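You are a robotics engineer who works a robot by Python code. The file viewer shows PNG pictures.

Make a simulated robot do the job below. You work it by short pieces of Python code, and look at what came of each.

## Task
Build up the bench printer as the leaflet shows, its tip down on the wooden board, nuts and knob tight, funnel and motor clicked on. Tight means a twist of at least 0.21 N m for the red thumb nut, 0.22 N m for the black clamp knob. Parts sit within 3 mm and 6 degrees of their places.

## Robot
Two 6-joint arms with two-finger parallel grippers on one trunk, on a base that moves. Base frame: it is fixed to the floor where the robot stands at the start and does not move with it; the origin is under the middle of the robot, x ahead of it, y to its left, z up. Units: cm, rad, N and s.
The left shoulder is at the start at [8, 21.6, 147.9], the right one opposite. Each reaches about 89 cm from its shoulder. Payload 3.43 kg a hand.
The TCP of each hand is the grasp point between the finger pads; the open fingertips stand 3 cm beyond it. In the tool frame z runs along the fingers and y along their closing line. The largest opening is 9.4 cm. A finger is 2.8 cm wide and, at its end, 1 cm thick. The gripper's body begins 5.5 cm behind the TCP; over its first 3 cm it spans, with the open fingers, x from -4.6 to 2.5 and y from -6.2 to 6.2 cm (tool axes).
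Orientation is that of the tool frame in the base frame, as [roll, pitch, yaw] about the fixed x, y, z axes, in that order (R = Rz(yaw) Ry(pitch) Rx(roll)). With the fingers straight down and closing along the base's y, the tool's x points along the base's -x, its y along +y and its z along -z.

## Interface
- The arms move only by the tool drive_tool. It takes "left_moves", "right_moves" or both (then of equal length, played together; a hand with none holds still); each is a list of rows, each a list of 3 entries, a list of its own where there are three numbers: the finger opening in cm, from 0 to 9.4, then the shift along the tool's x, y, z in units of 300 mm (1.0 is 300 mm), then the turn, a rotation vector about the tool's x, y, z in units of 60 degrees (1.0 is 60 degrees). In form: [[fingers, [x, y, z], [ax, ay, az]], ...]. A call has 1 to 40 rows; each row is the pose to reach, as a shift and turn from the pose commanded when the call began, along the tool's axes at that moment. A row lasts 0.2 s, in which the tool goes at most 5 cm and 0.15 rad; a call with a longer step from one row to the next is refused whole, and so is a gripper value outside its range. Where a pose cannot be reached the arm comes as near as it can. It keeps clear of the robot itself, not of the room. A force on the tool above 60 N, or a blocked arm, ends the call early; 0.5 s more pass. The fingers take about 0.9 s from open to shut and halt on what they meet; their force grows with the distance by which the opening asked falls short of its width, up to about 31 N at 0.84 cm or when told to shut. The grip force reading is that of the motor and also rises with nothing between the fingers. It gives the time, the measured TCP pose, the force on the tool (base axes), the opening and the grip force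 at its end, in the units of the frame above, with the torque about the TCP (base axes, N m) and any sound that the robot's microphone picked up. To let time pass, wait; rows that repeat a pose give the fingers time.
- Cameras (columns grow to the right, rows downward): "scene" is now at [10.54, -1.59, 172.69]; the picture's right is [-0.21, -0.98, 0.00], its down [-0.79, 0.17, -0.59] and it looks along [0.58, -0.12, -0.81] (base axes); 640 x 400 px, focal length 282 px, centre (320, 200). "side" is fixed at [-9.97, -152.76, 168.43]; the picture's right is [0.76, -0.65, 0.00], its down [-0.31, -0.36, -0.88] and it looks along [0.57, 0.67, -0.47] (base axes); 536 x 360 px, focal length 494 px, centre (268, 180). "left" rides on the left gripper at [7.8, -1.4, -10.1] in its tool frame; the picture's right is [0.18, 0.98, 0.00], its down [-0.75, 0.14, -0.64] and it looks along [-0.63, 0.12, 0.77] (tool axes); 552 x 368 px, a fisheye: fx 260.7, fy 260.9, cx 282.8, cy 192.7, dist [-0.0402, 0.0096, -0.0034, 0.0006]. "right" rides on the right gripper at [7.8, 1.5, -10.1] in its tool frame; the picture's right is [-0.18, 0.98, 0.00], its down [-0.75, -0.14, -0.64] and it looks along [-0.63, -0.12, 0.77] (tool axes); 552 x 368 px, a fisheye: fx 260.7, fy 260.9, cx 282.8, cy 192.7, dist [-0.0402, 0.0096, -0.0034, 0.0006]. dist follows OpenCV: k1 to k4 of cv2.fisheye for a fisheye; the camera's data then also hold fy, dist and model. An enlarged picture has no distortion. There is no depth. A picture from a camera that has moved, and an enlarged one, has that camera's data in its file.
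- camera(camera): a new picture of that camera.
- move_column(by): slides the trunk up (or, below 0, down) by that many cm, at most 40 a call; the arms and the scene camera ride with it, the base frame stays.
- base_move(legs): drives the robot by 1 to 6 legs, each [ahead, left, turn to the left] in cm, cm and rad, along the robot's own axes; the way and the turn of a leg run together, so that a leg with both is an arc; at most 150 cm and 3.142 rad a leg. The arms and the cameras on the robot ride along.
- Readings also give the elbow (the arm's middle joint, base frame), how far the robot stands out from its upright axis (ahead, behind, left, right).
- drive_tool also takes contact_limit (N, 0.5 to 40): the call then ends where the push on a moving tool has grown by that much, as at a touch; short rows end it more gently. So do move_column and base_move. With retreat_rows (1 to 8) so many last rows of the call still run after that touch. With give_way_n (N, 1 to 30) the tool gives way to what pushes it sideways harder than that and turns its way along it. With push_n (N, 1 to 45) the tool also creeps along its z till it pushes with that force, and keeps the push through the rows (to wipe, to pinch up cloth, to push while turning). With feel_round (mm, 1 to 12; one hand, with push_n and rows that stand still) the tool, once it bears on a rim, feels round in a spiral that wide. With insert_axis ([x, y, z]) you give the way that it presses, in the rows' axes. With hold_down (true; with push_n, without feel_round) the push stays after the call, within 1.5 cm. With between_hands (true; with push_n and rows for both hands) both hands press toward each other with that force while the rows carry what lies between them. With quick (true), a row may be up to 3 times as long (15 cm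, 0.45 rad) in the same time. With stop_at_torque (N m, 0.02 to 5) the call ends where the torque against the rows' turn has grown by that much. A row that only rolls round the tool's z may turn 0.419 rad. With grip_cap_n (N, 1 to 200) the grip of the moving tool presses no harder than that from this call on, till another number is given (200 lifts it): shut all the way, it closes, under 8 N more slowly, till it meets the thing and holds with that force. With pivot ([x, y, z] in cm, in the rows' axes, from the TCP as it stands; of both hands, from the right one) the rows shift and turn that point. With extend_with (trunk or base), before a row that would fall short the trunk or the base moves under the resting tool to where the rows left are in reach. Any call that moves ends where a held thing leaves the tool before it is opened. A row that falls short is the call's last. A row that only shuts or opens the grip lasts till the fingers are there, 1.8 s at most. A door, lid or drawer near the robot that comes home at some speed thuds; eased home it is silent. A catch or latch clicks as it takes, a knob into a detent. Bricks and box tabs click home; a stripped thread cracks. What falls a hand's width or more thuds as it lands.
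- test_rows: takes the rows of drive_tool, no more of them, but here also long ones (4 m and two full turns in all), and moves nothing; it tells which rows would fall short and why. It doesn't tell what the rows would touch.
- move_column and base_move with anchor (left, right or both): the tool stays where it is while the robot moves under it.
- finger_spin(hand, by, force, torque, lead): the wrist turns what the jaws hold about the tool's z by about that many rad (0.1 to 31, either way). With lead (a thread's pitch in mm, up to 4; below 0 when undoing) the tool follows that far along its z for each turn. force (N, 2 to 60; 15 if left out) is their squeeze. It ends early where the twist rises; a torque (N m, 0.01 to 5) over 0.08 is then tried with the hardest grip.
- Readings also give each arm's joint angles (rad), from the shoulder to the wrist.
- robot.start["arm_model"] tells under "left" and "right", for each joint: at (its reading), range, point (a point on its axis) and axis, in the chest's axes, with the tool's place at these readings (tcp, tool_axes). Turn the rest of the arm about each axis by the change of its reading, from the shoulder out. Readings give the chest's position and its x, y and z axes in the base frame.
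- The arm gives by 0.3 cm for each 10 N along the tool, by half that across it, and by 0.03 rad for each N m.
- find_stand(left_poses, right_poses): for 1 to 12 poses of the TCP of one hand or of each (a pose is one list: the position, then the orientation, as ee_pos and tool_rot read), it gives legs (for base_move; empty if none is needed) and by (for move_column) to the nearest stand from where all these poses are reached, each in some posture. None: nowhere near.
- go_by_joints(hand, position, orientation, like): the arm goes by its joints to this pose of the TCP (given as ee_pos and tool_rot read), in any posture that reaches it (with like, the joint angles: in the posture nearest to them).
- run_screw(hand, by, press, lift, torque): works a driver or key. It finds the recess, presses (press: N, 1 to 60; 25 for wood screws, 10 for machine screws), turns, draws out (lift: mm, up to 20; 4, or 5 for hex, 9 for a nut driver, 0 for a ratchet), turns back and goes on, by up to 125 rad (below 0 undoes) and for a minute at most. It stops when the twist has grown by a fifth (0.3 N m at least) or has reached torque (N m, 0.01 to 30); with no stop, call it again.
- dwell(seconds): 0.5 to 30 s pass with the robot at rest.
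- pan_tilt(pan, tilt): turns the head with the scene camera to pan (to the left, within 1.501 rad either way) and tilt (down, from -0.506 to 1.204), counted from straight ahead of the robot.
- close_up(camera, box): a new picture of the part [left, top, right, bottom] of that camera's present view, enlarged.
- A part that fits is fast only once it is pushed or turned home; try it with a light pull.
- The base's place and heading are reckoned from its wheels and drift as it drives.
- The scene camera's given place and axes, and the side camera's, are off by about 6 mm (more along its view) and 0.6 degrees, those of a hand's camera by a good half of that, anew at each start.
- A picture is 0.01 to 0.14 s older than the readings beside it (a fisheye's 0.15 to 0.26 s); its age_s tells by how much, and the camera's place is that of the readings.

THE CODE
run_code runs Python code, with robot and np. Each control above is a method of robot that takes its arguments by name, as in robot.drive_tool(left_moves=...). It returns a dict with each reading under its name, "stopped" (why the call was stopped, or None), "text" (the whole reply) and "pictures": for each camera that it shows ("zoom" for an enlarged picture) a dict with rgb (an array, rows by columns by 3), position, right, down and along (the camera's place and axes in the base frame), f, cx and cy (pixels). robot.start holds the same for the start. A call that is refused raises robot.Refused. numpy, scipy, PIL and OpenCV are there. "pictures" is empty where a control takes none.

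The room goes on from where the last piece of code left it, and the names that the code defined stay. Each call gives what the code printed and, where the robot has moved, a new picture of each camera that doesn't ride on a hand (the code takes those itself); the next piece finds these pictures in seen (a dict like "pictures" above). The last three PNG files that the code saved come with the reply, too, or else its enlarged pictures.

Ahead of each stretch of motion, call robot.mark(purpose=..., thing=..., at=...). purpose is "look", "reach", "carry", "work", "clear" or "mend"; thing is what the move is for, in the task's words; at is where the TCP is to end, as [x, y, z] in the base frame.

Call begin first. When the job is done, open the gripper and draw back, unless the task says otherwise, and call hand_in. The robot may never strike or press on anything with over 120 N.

Request:
begin()

```text
The code runs in /workdir/runs/start0.
clock: 0.0
left_ee_pos: [52.97, 5.21, 99.96]
left_tool_rot: [3.141, 0.001, 3.141]
left_contact_force: [0.2, -0.7, -0.1]
left_ft_torque: [-0.01, -0.02, 0.0]
left_gripper_width: 9.38
left_finger_force: 0.1
left_joint angles: [-0.347, 0.36, 0.0, 1.491, 0.0, -1.852, 0.347]
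left_elbow: [23.17, 15.77, 115.05]
right_ee_pos: [45.06, -34.35, 101.36]
right_tool_rot: [3.141, 0.0, 3.141]
right_contact_force: [-0.3, 0.9, -0.2]
right_ft_torque: [-0.01, 0.02, 0.02]
right_gripper_width: 9.41
right_finger_force: 0.0
right_joint angles: [0.333, 0.138, 0.0, 1.845, 0.0, -1.984, -0.333]
right_elbow: [16.43, -24.36, 112.59]
trunk travel left (down, up): [-81.0, 3.0]
robot x, y, heading: [0.06, 0.24, -0.003]
stands out: [57.8, 36.7, 32.9, 40.6]
chest position: [0.02, 0.03, 147.8]
chest axes: [[1.0, 0.0, -0.0002], [0.0, 1.0, 0.0001], [0.0002, -0.0001, 1.0]]
head pan, tilt: [-0.208, 0.939]
at 0 s; pictures: scene, side
```

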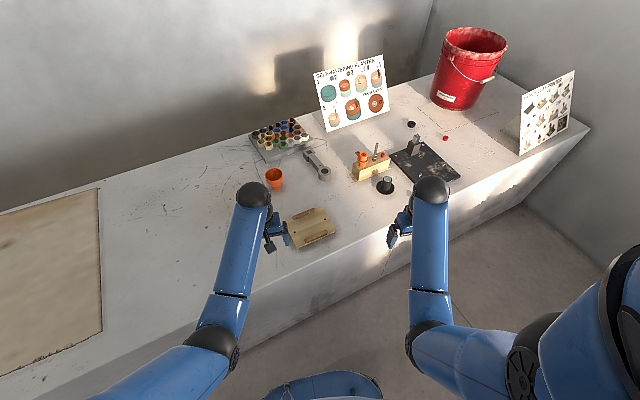

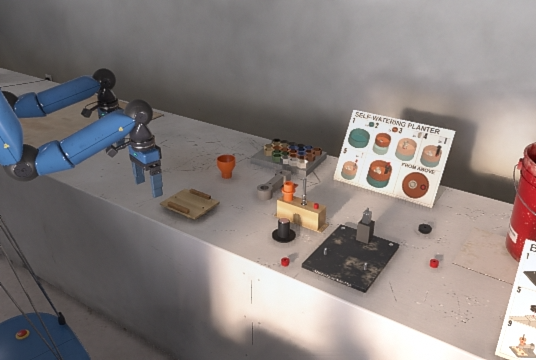

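```python
from PIL import Image
import cv2
def save(p,name,scale=1):
    im=Image.fromarray(p['rgb'] if isinstance(p,dict) else p)
    if scale!=1: im=im.resize((int(im.width*scale),int(im.height*scale)),Image.LANCZOS)
    im.save(name)
def cu(cam,box,name=None):
    r=robot.close_up(camera=cam,box=box)
    p=r['pictures']['zoom']
    if name: save(p,name)
    return p
p=cu('scene',[505,62,600,162],'a.png'); print(p['rgb'].shape,{k:v for k,v in p.items() if k!='rgb'})
p=cu('scene',[340,110,480,210],'b.png')
p=cu('scene',[240,110,380,260],'c.png')
print(robot.start.keys()); print(robot.start['arm_model'])
```

```text
(400, 640, 3) {'position': array([ 10.54,  -1.59, 172.69]), 'right': array([-0.206 , -0.9786,  0.    ]), 'down': array([-0.7902,  0.1663, -0.5899]), 'along': array([ 0.5772, -0.1215, -0.8075]), 'f': 1126.1, 'cx': -610.0, 'cy': 552.0, 'age_s': 0.095}
dict_keys(['stopped', 'text', 'clock', 'left_ee_pos', 'left_tool_rot', 'left_contact_force', 'left_ft_torque', 'left_gripper_width', 'left_finger_force', 'left_joint angles', 'left_elbow', 'right_ee_pos', 'right_tool_rot', 'right_contact_force', 'right_ft_torque', 'right_gripper_width', 'right_finger_force', 'right_joint angles', 'right_elbow', 'trunk travel left (down, up)', 'robot x, y, heading', 'stands out', 'chest position', 'chest axes', 'head pan, tilt', 'pictures', 'arm_model'])
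{'left': {'at': [-0.34802, 0.35971, 0.0, 1.49138, 0.0, -1.8511, 0.34802], 'range': [[-1.8675, 1.8675], [-1.15192, 2.16421], [0.0, 0.0], [0.03491, 2.56563], [-2.86234, 2.86234], [-2.00713, 2.00713], [-3.00197, 3.00197]], 'point': [[7.97, 21.57, 10.21], [7.97, 21.57, 0.02], [11.57, 20.27, -10.16], [23.22, 16.04, -32.6], [33.36, 12.36, -33.34], [52.87, 5.28, -27.36], [52.87, 5.28, -34.36]], 'axis': [[-0.0002, 0.0001, 1.0], [-0.341, -0.94, 0.0], [0.0, 0.0, 0.0], [-0.341, -0.94, 0.0], [-0.9033, 0.3277, -0.2768], [-0.341, -0.9401, 0.0], [-0.0002, 0.0, 1.0]], 'slides': [False, False, False, False, False, False, False], 'tcp': [52.87, 5.28, -47.86], 'tool_axes': [[-1.0, 0.0, -0.0002], [0.0, 1.0, 0.0], [0.0002, 0.0, -1.0]]}, 'right': {'at': [0.33266, 0.13875, 0.0, 1.84534, 0.0, -1.98409, -0.33283], 'range': [[-1.8675, 1.8675], [-1.15192, 2.16421], [0.0, 0.0], [0.03491, 2.56563], [-2.86234, 2.86234], [-2.00713, 2.00713], [-3.00197, 3.00197]], 'point': [[7.97, -21.55, 10.21], [7.97, -21.55, 0.02], [9.39, -22.05, -10.74], [16.18, -24.39, -35.36], [26.38, -27.91, -34.66], [45.07, -34.37, -25.99], [45.07, -34.37, -32.99]], 'axis': [[0.0002, -0.0001, -1.0], [-0.3266, -0.9452, 0.0], [0.0, 0.0, 0.0], [-0.3266, -0.9452, 0.0], [0.8655, -0.2991, 0.4018], [-0.3266, -0.9452, 0.0001], [0.0002, -0.0001, -1.0]], 'slides': [False, False, False, False, False, False, False], 'tcp': [45.07, -34.37, -46.49], 'tool_axes': [[-1.0, 0.0, -0.0002], [0.0, 1.0, -0.0001], [0.0002, -0.0001, -1.0]]}}
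at 0 s; pictures: a.png, b.png, c.png
```

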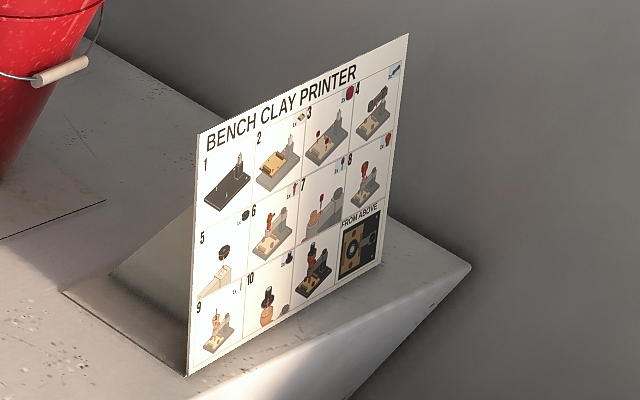

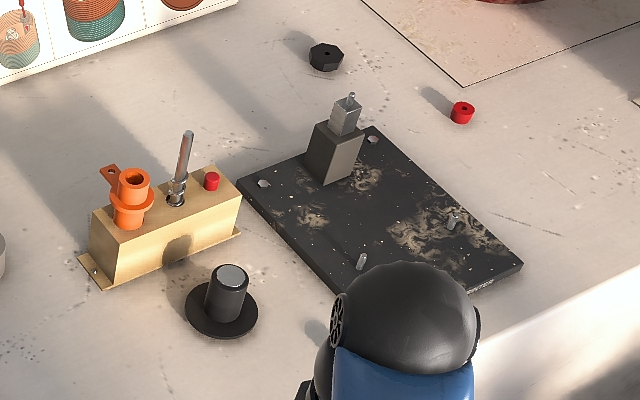

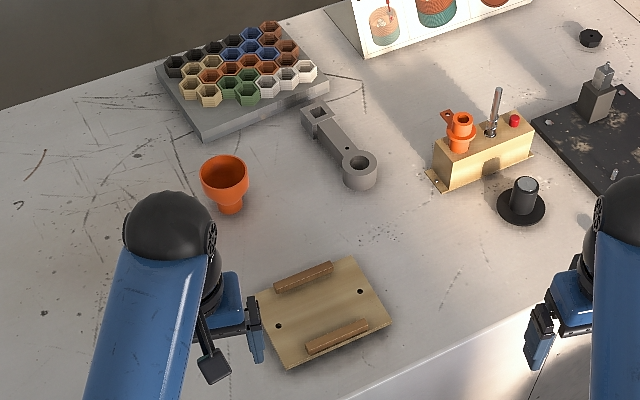

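```python
p=cu('scene',[496,66,602,132]); print(p['f'],p['cx'],p['cy'])
p2=cu('scene',[496,96,602,162]); print(p2['f'],p2['cx'],p2['cy'])
save(p,'a.png',2); save(p2,'b.png',2)
print(robot.start['pictures']['scene']['f'])
```

```text
1699.8 -1062.6 809.8
1699.8 -1062.6 628.7
281.5
at 0 s; pictures: a.png, b.png
```

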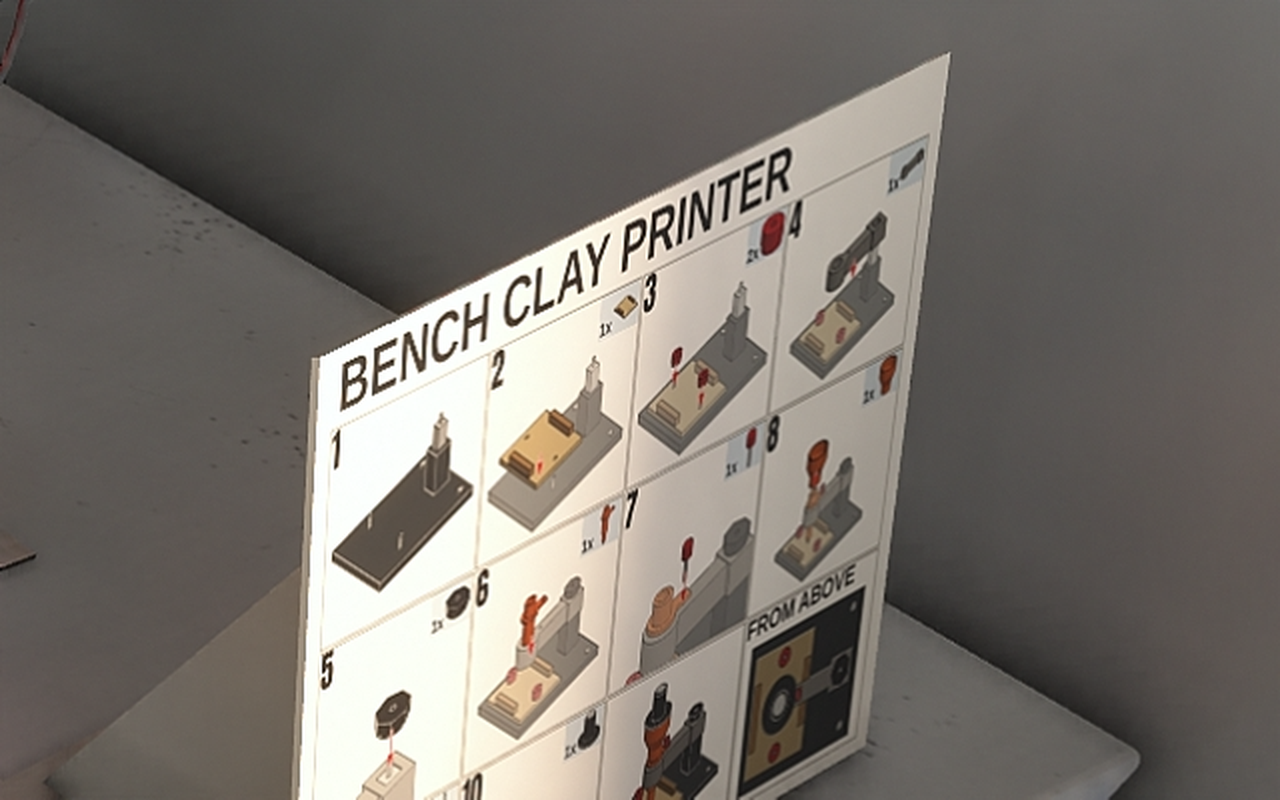

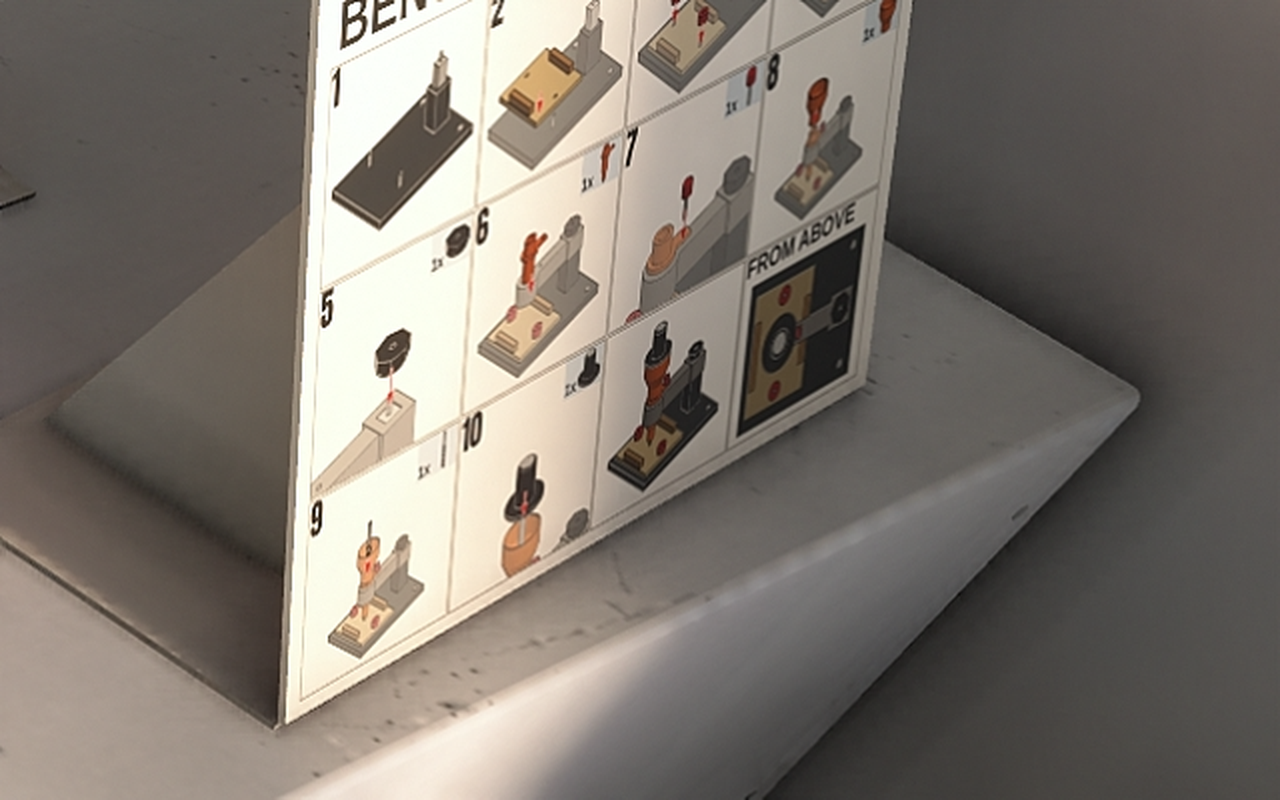

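```python
def cuavg(cam,box,n=4):
    ps=[cu(cam,box) for i in range(n)]
    q=dict(ps[0]); q['rgb']=np.mean([p['rgb'].astype(float) for p in ps],0).round().astype(np.uint8)
    return q
A=cuavg('scene',[496,66,602,132]);B=cuavg('scene',[496,96,602,162])
d=int(round(A['cy']-B['cy']))
M=np.zeros((400+d,640,3),np.uint8); M[d:]=B['rgb']; M[:330]=A['rgb'][:330]
src=np.float32([[315/2,357/2],[949/2,53/2],[868/2,386/2+d],[286/2,724/2+d]])
W,H=1600,1300
Hm=cv2.getPerspectiveTransform(src,np.float32([[0,0],[W,0],[W,H],[0,H]]))
R_=cv2.warpPerspective(M,Hm,(W,H),flags=cv2.INTER_CUBIC)
save(R_,'a.png')
save(cuavg('side',[446,235,536,295]),'b.png',1.5);save(cuavg('side',[446,295,536,355]),'c.png',1.5)
```

```text
at 0 s; pictures: a.png, b.png, c.png
```

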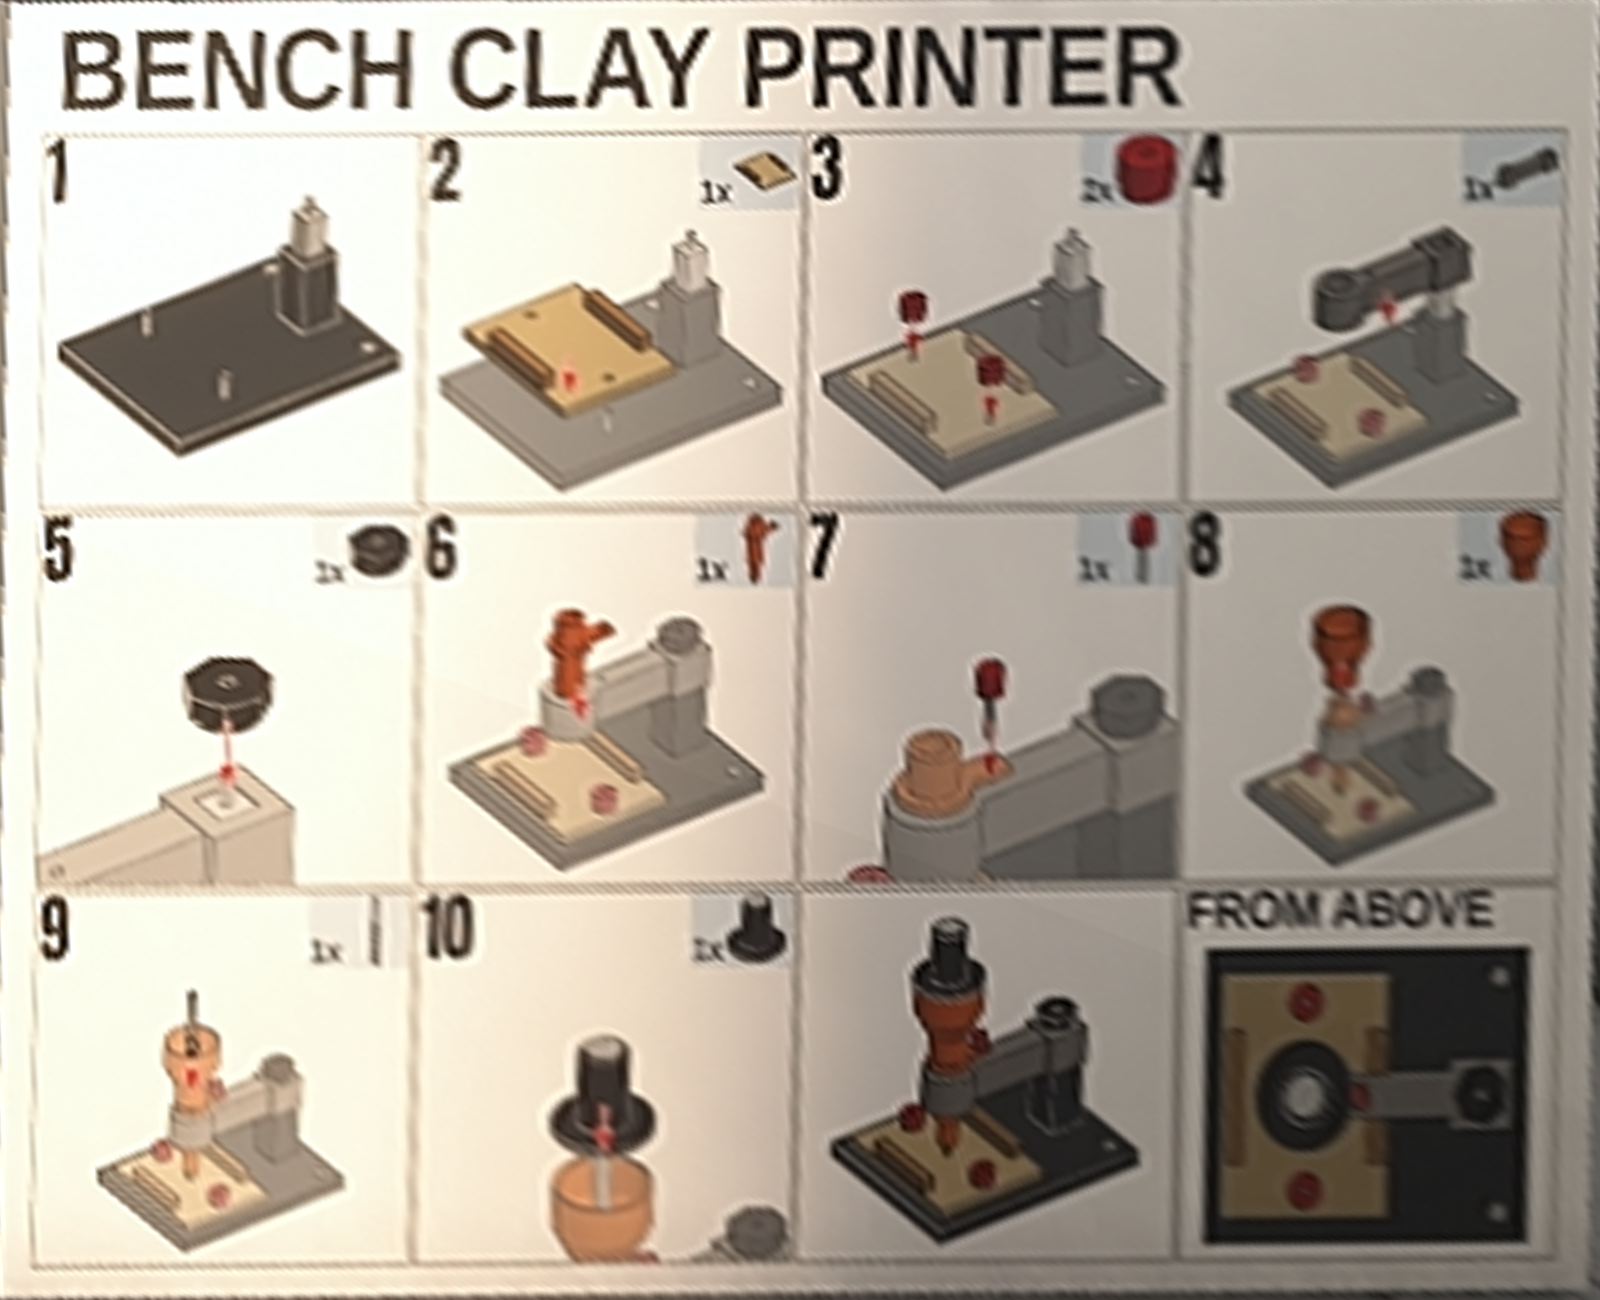

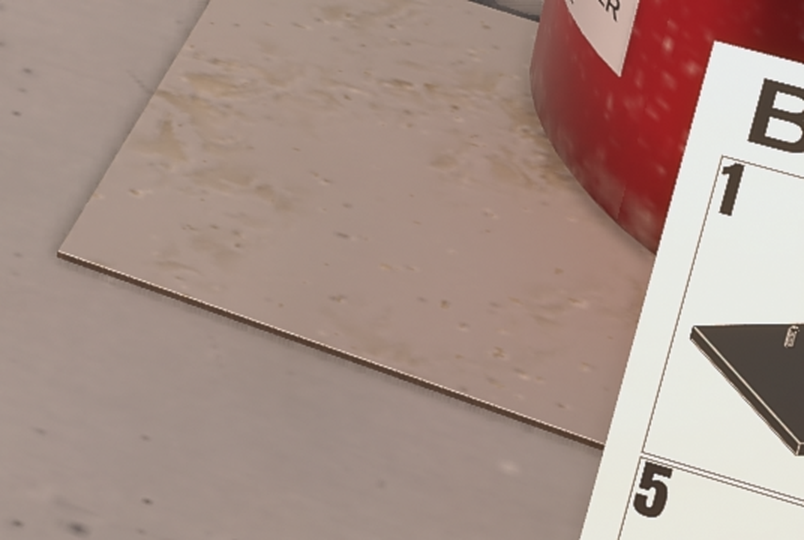

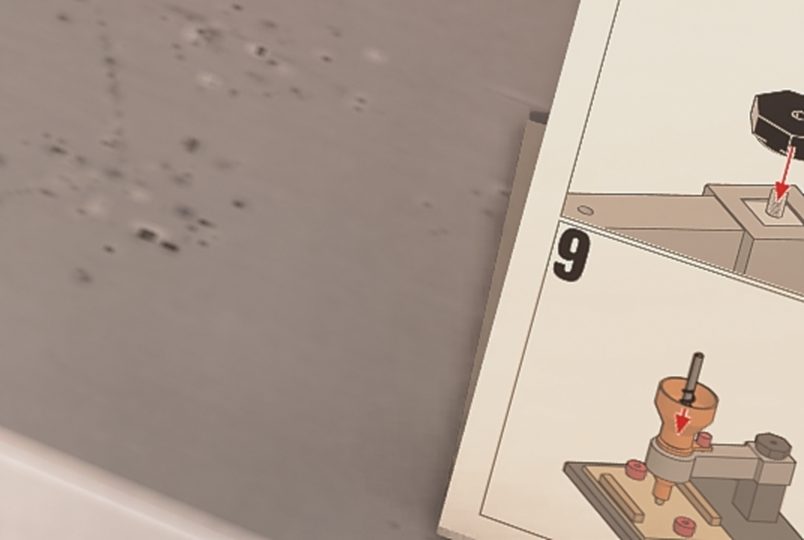

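```python
Z={}
def zc(name,cam,cx,cy,n=3,z=6):
    W,H={'scene':(640,400),'side':(536,360),'left':(552,368),'right':(552,368)}[cam]
    w,h=W/z,H/z
    Z[name]=cuavg(cam,[cx-w/2,cy-h/2,cx+w/2,cy+h/2],n)
    return Z[name]
def grid(p,name,scale=2,step=50):
    im=cv2.resize(p['rgb'],None,fx=scale,fy=scale,interpolation=cv2.INTER_CUBIC)
    for x in range(0,p['rgb'].shape[1],step):
        cv2.line(im,(int(x*scale),0),(int(x*scale),8),(0,255,0),1); cv2.putText(im,str(x),(int(x*scale)+2,20),0,0.4,(0,255,0),1)
    for y in range(0,p['rgb'].shape[0],step):
        cv2.line(im,(0,int(y*scale)),(8,int(y*scale)),(0,255,0),1); cv2.putText(im,str(y),(10,int(y*scale)+4),0,0.4,(0,255,0),1)
    save(im,name)
save(zc('s_base','side',352,238),'a.png',2)
save(zc('s_base2','side',350,268),'b.png',2)
save(zc('s_rack','side',298,200),'c.png',2)
```

```text
at 0 s; pictures: a.png, b.png, c.png
```

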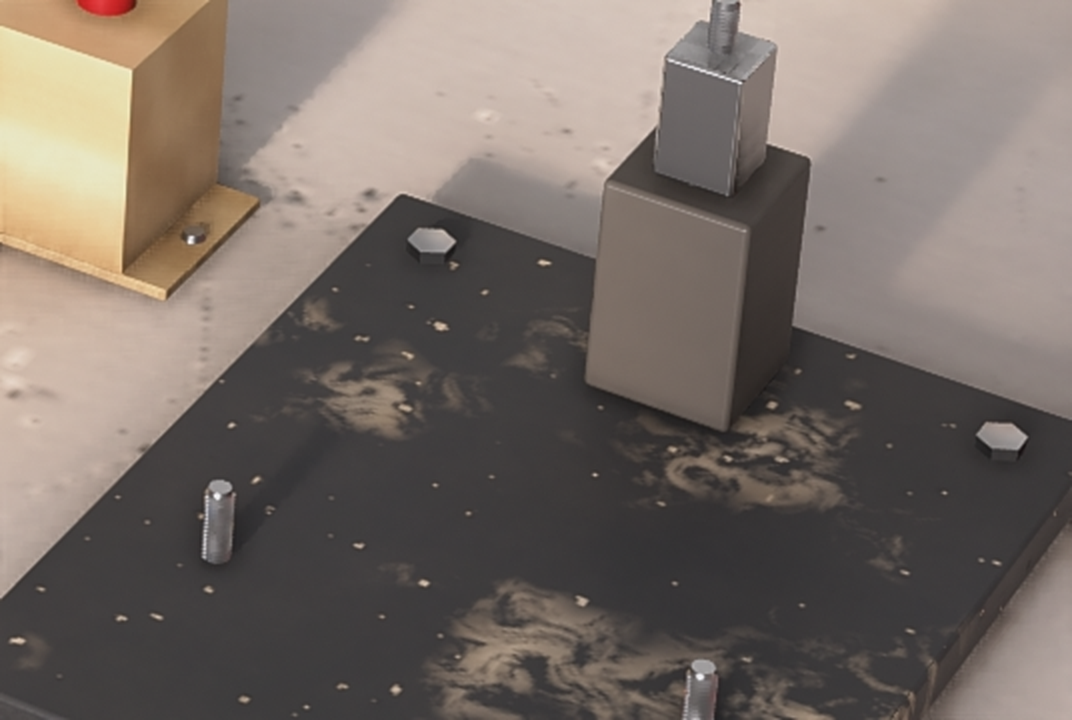

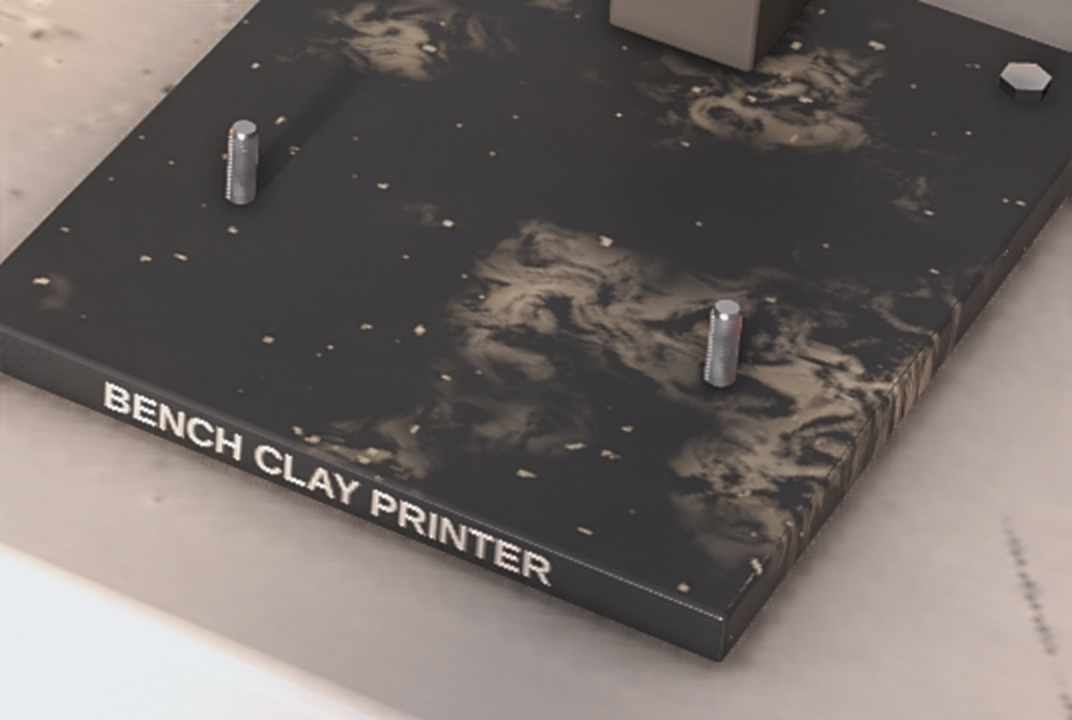

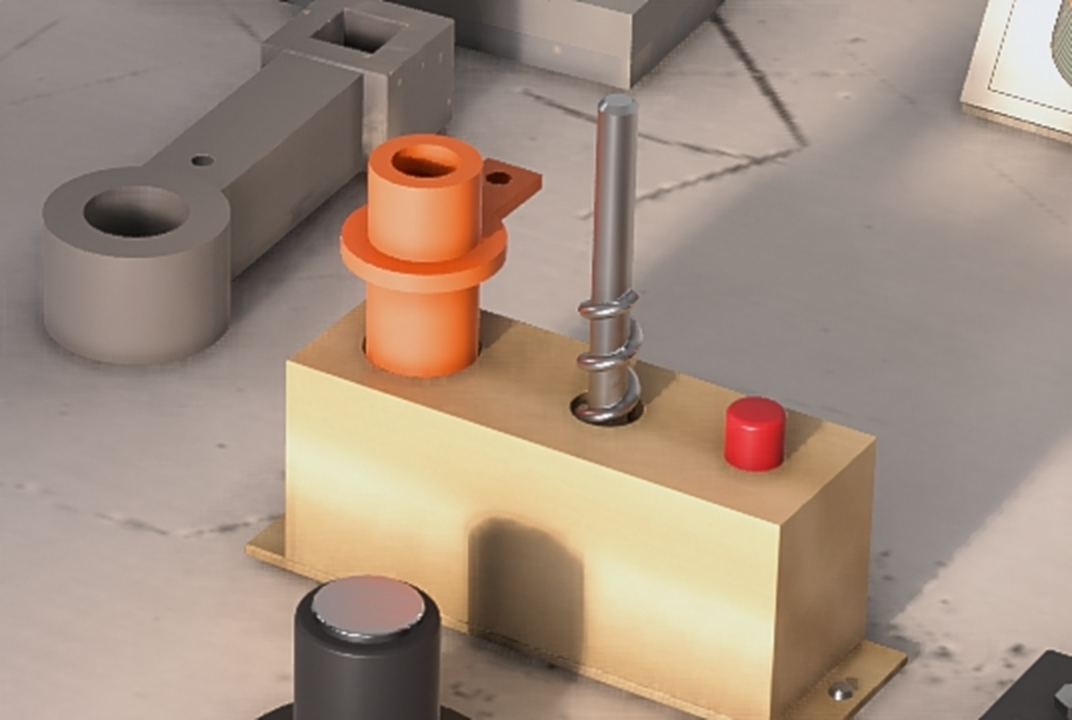

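```python
save(zc('s_board','side',190,203),'a.png',2)
save(zc('s_fun','side',250,176),'b.png',2)
save(zc('s_mot','side',286,243),'c.png',2)
```

```text
at 0 s; pictures: a.png, b.png, c.png
```

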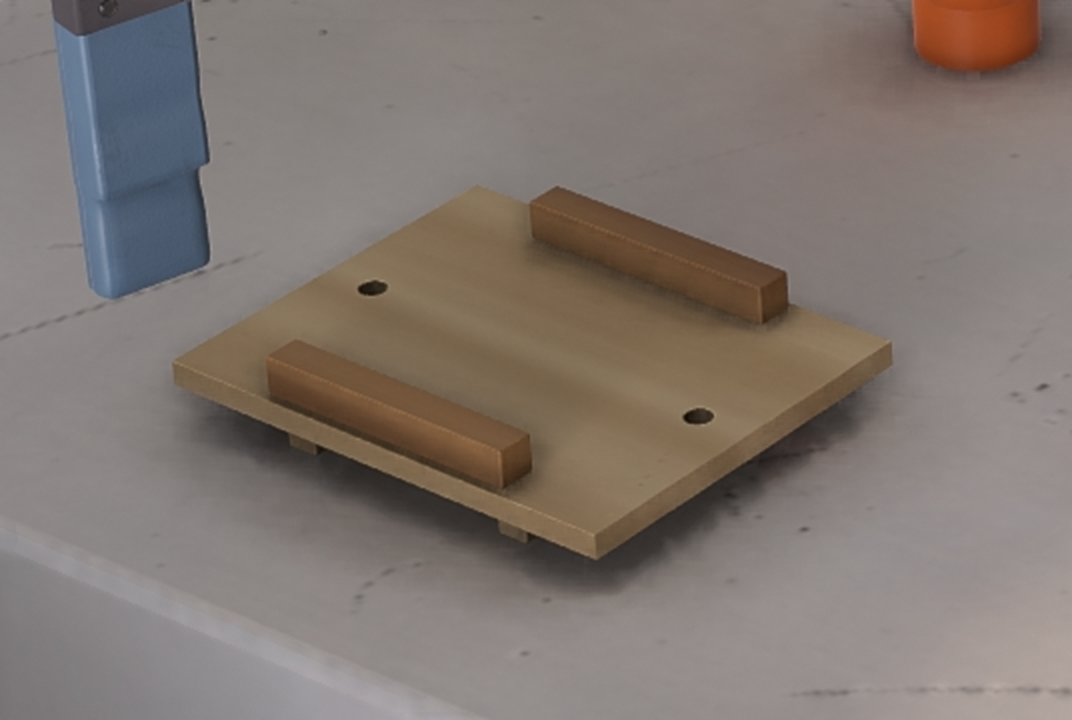

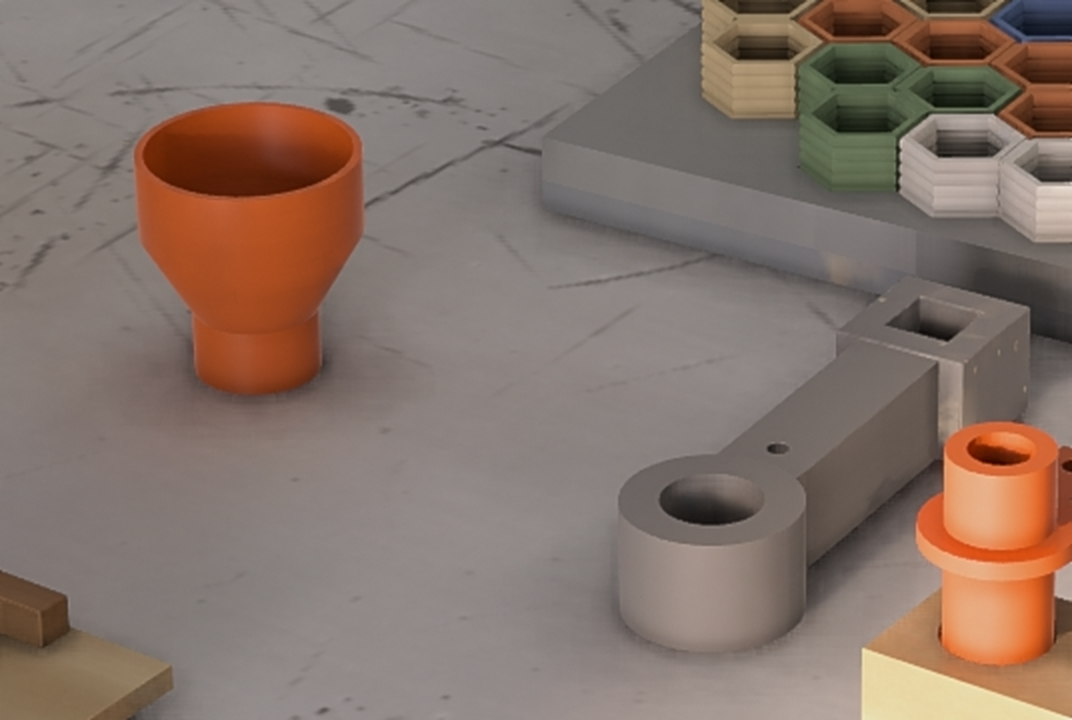

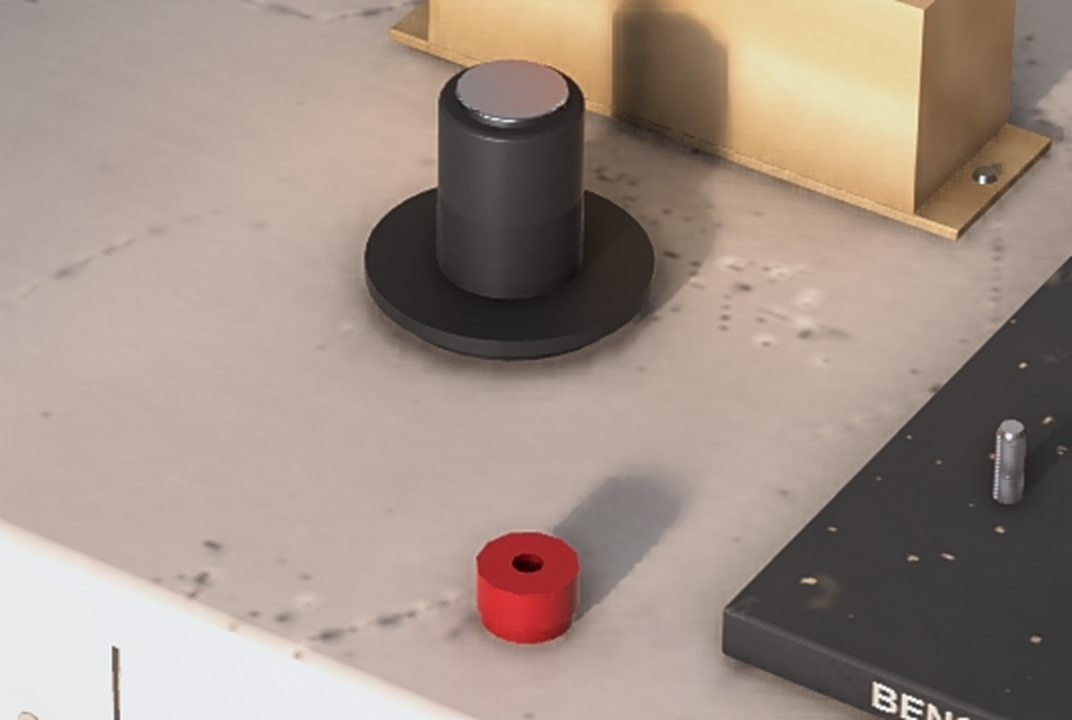

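```python
save(zc('h_base','scene',425,150),'a.png',2)
save(zc('h_rack','scene',372,167),'b.png',2)
save(zc('h_arm','scene',298,168),'c.png',2)
```

```text
at 0 s; pictures: a.png, b.png, c.png
```

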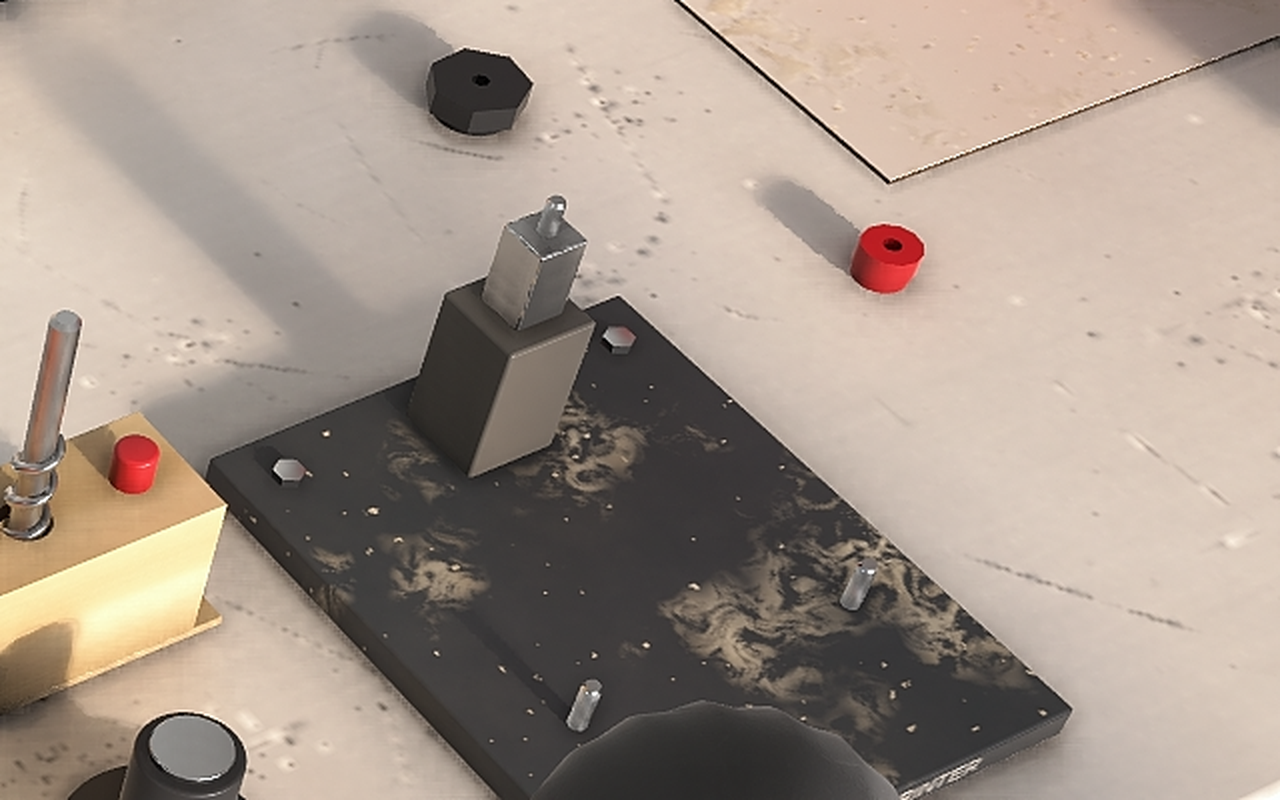

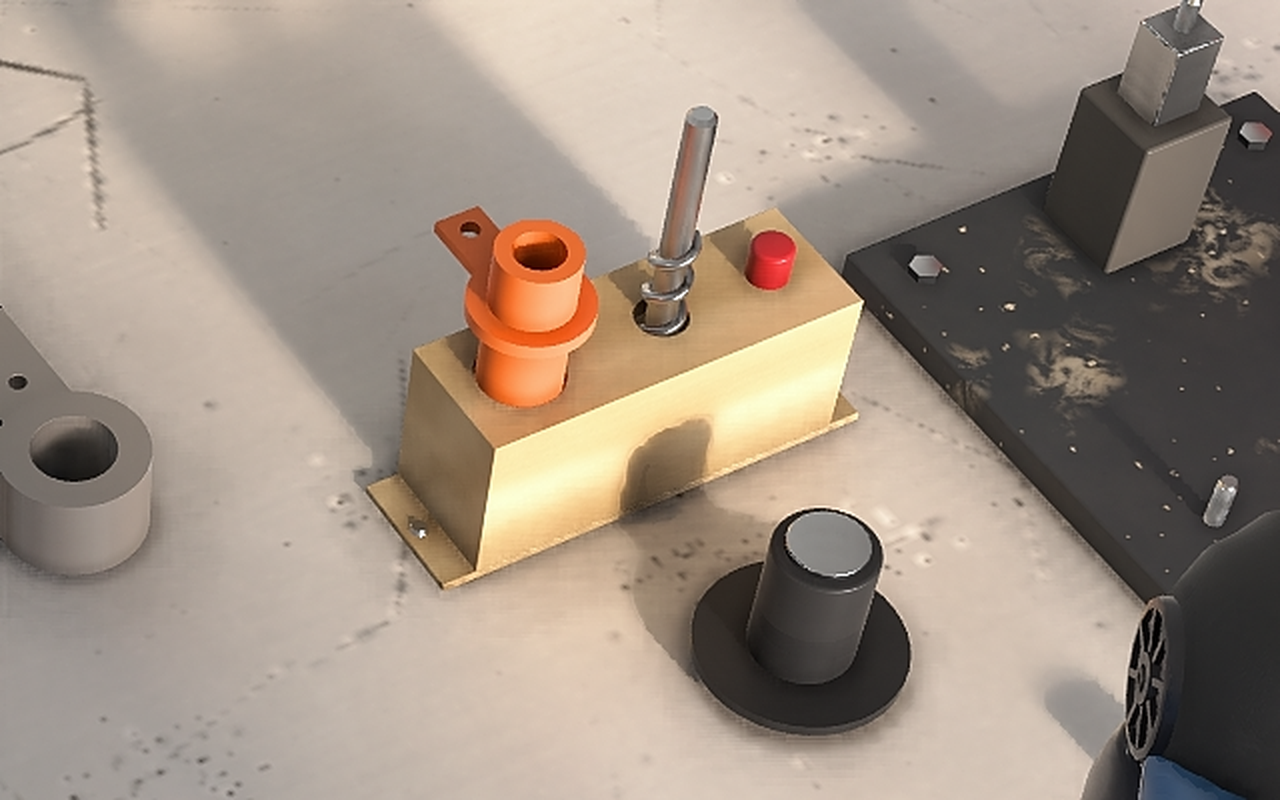

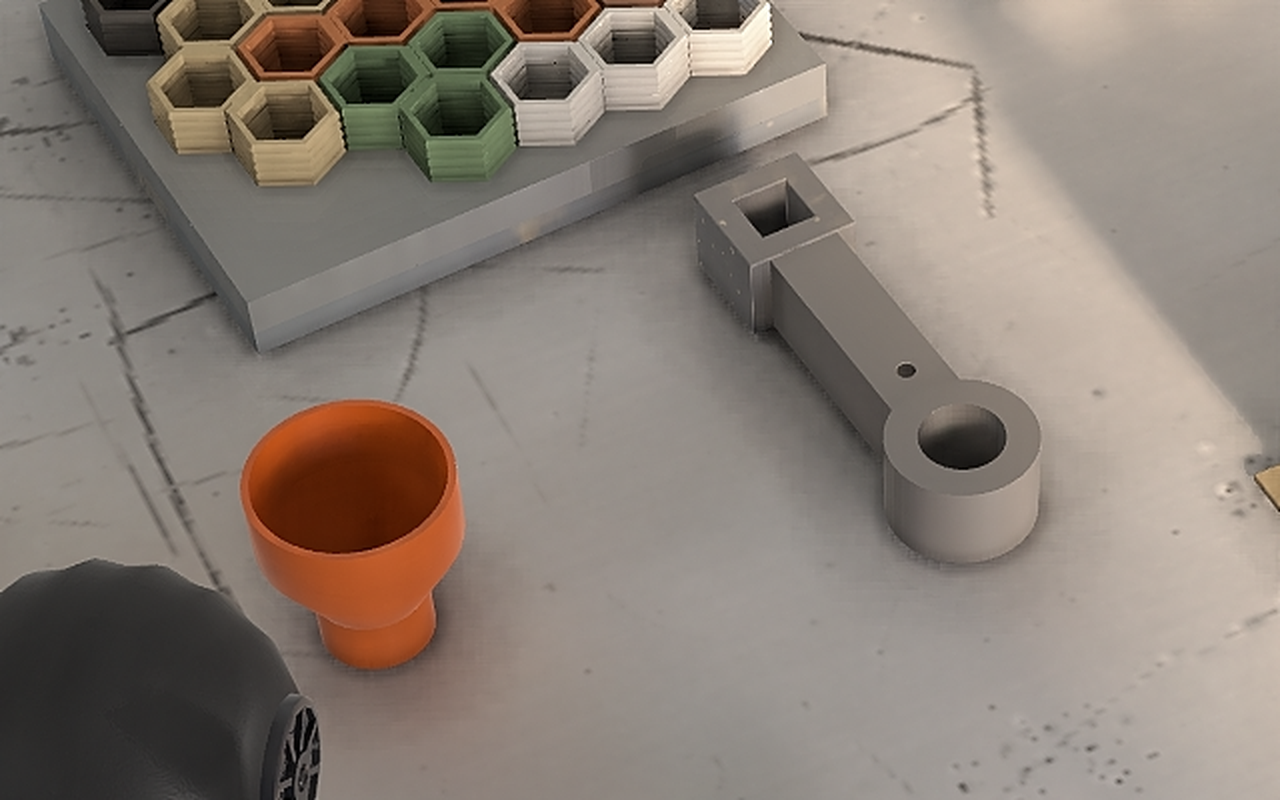

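```python
save(zc('h_board','scene',310,228),'a.png',2)
save(zc('s_knob','side',425,246),'b.png',2)
L0=robot.camera(camera='left')['pictures']['left'];R0=robot.camera(camera='right')['pictures']['right']
save(np.vstack([L0['rgb'],R0['rgb']]),'c.png',2)
print({k:v for k,v in R0.items() if k!='rgb'})
```

```text
{'position': array([ 37.43, -32.98, 111.37]), 'right': array([1.837e-01, 9.830e-01, 1.000e-04]), 'down': array([ 0.7542, -0.141 ,  0.6413]), 'along': array([ 0.6304, -0.1177, -0.7673]), 'f': 260.7, 'cx': 282.8, 'cy': 192.7, 'fy': 260.9, 'dist': array([-0.0402,  0.0096, -0.0034,  0.0006]), 'model': 'fisheye', 'age_s': 0.24}
at 0 s; pictures: a.png, b.png, c.png
```

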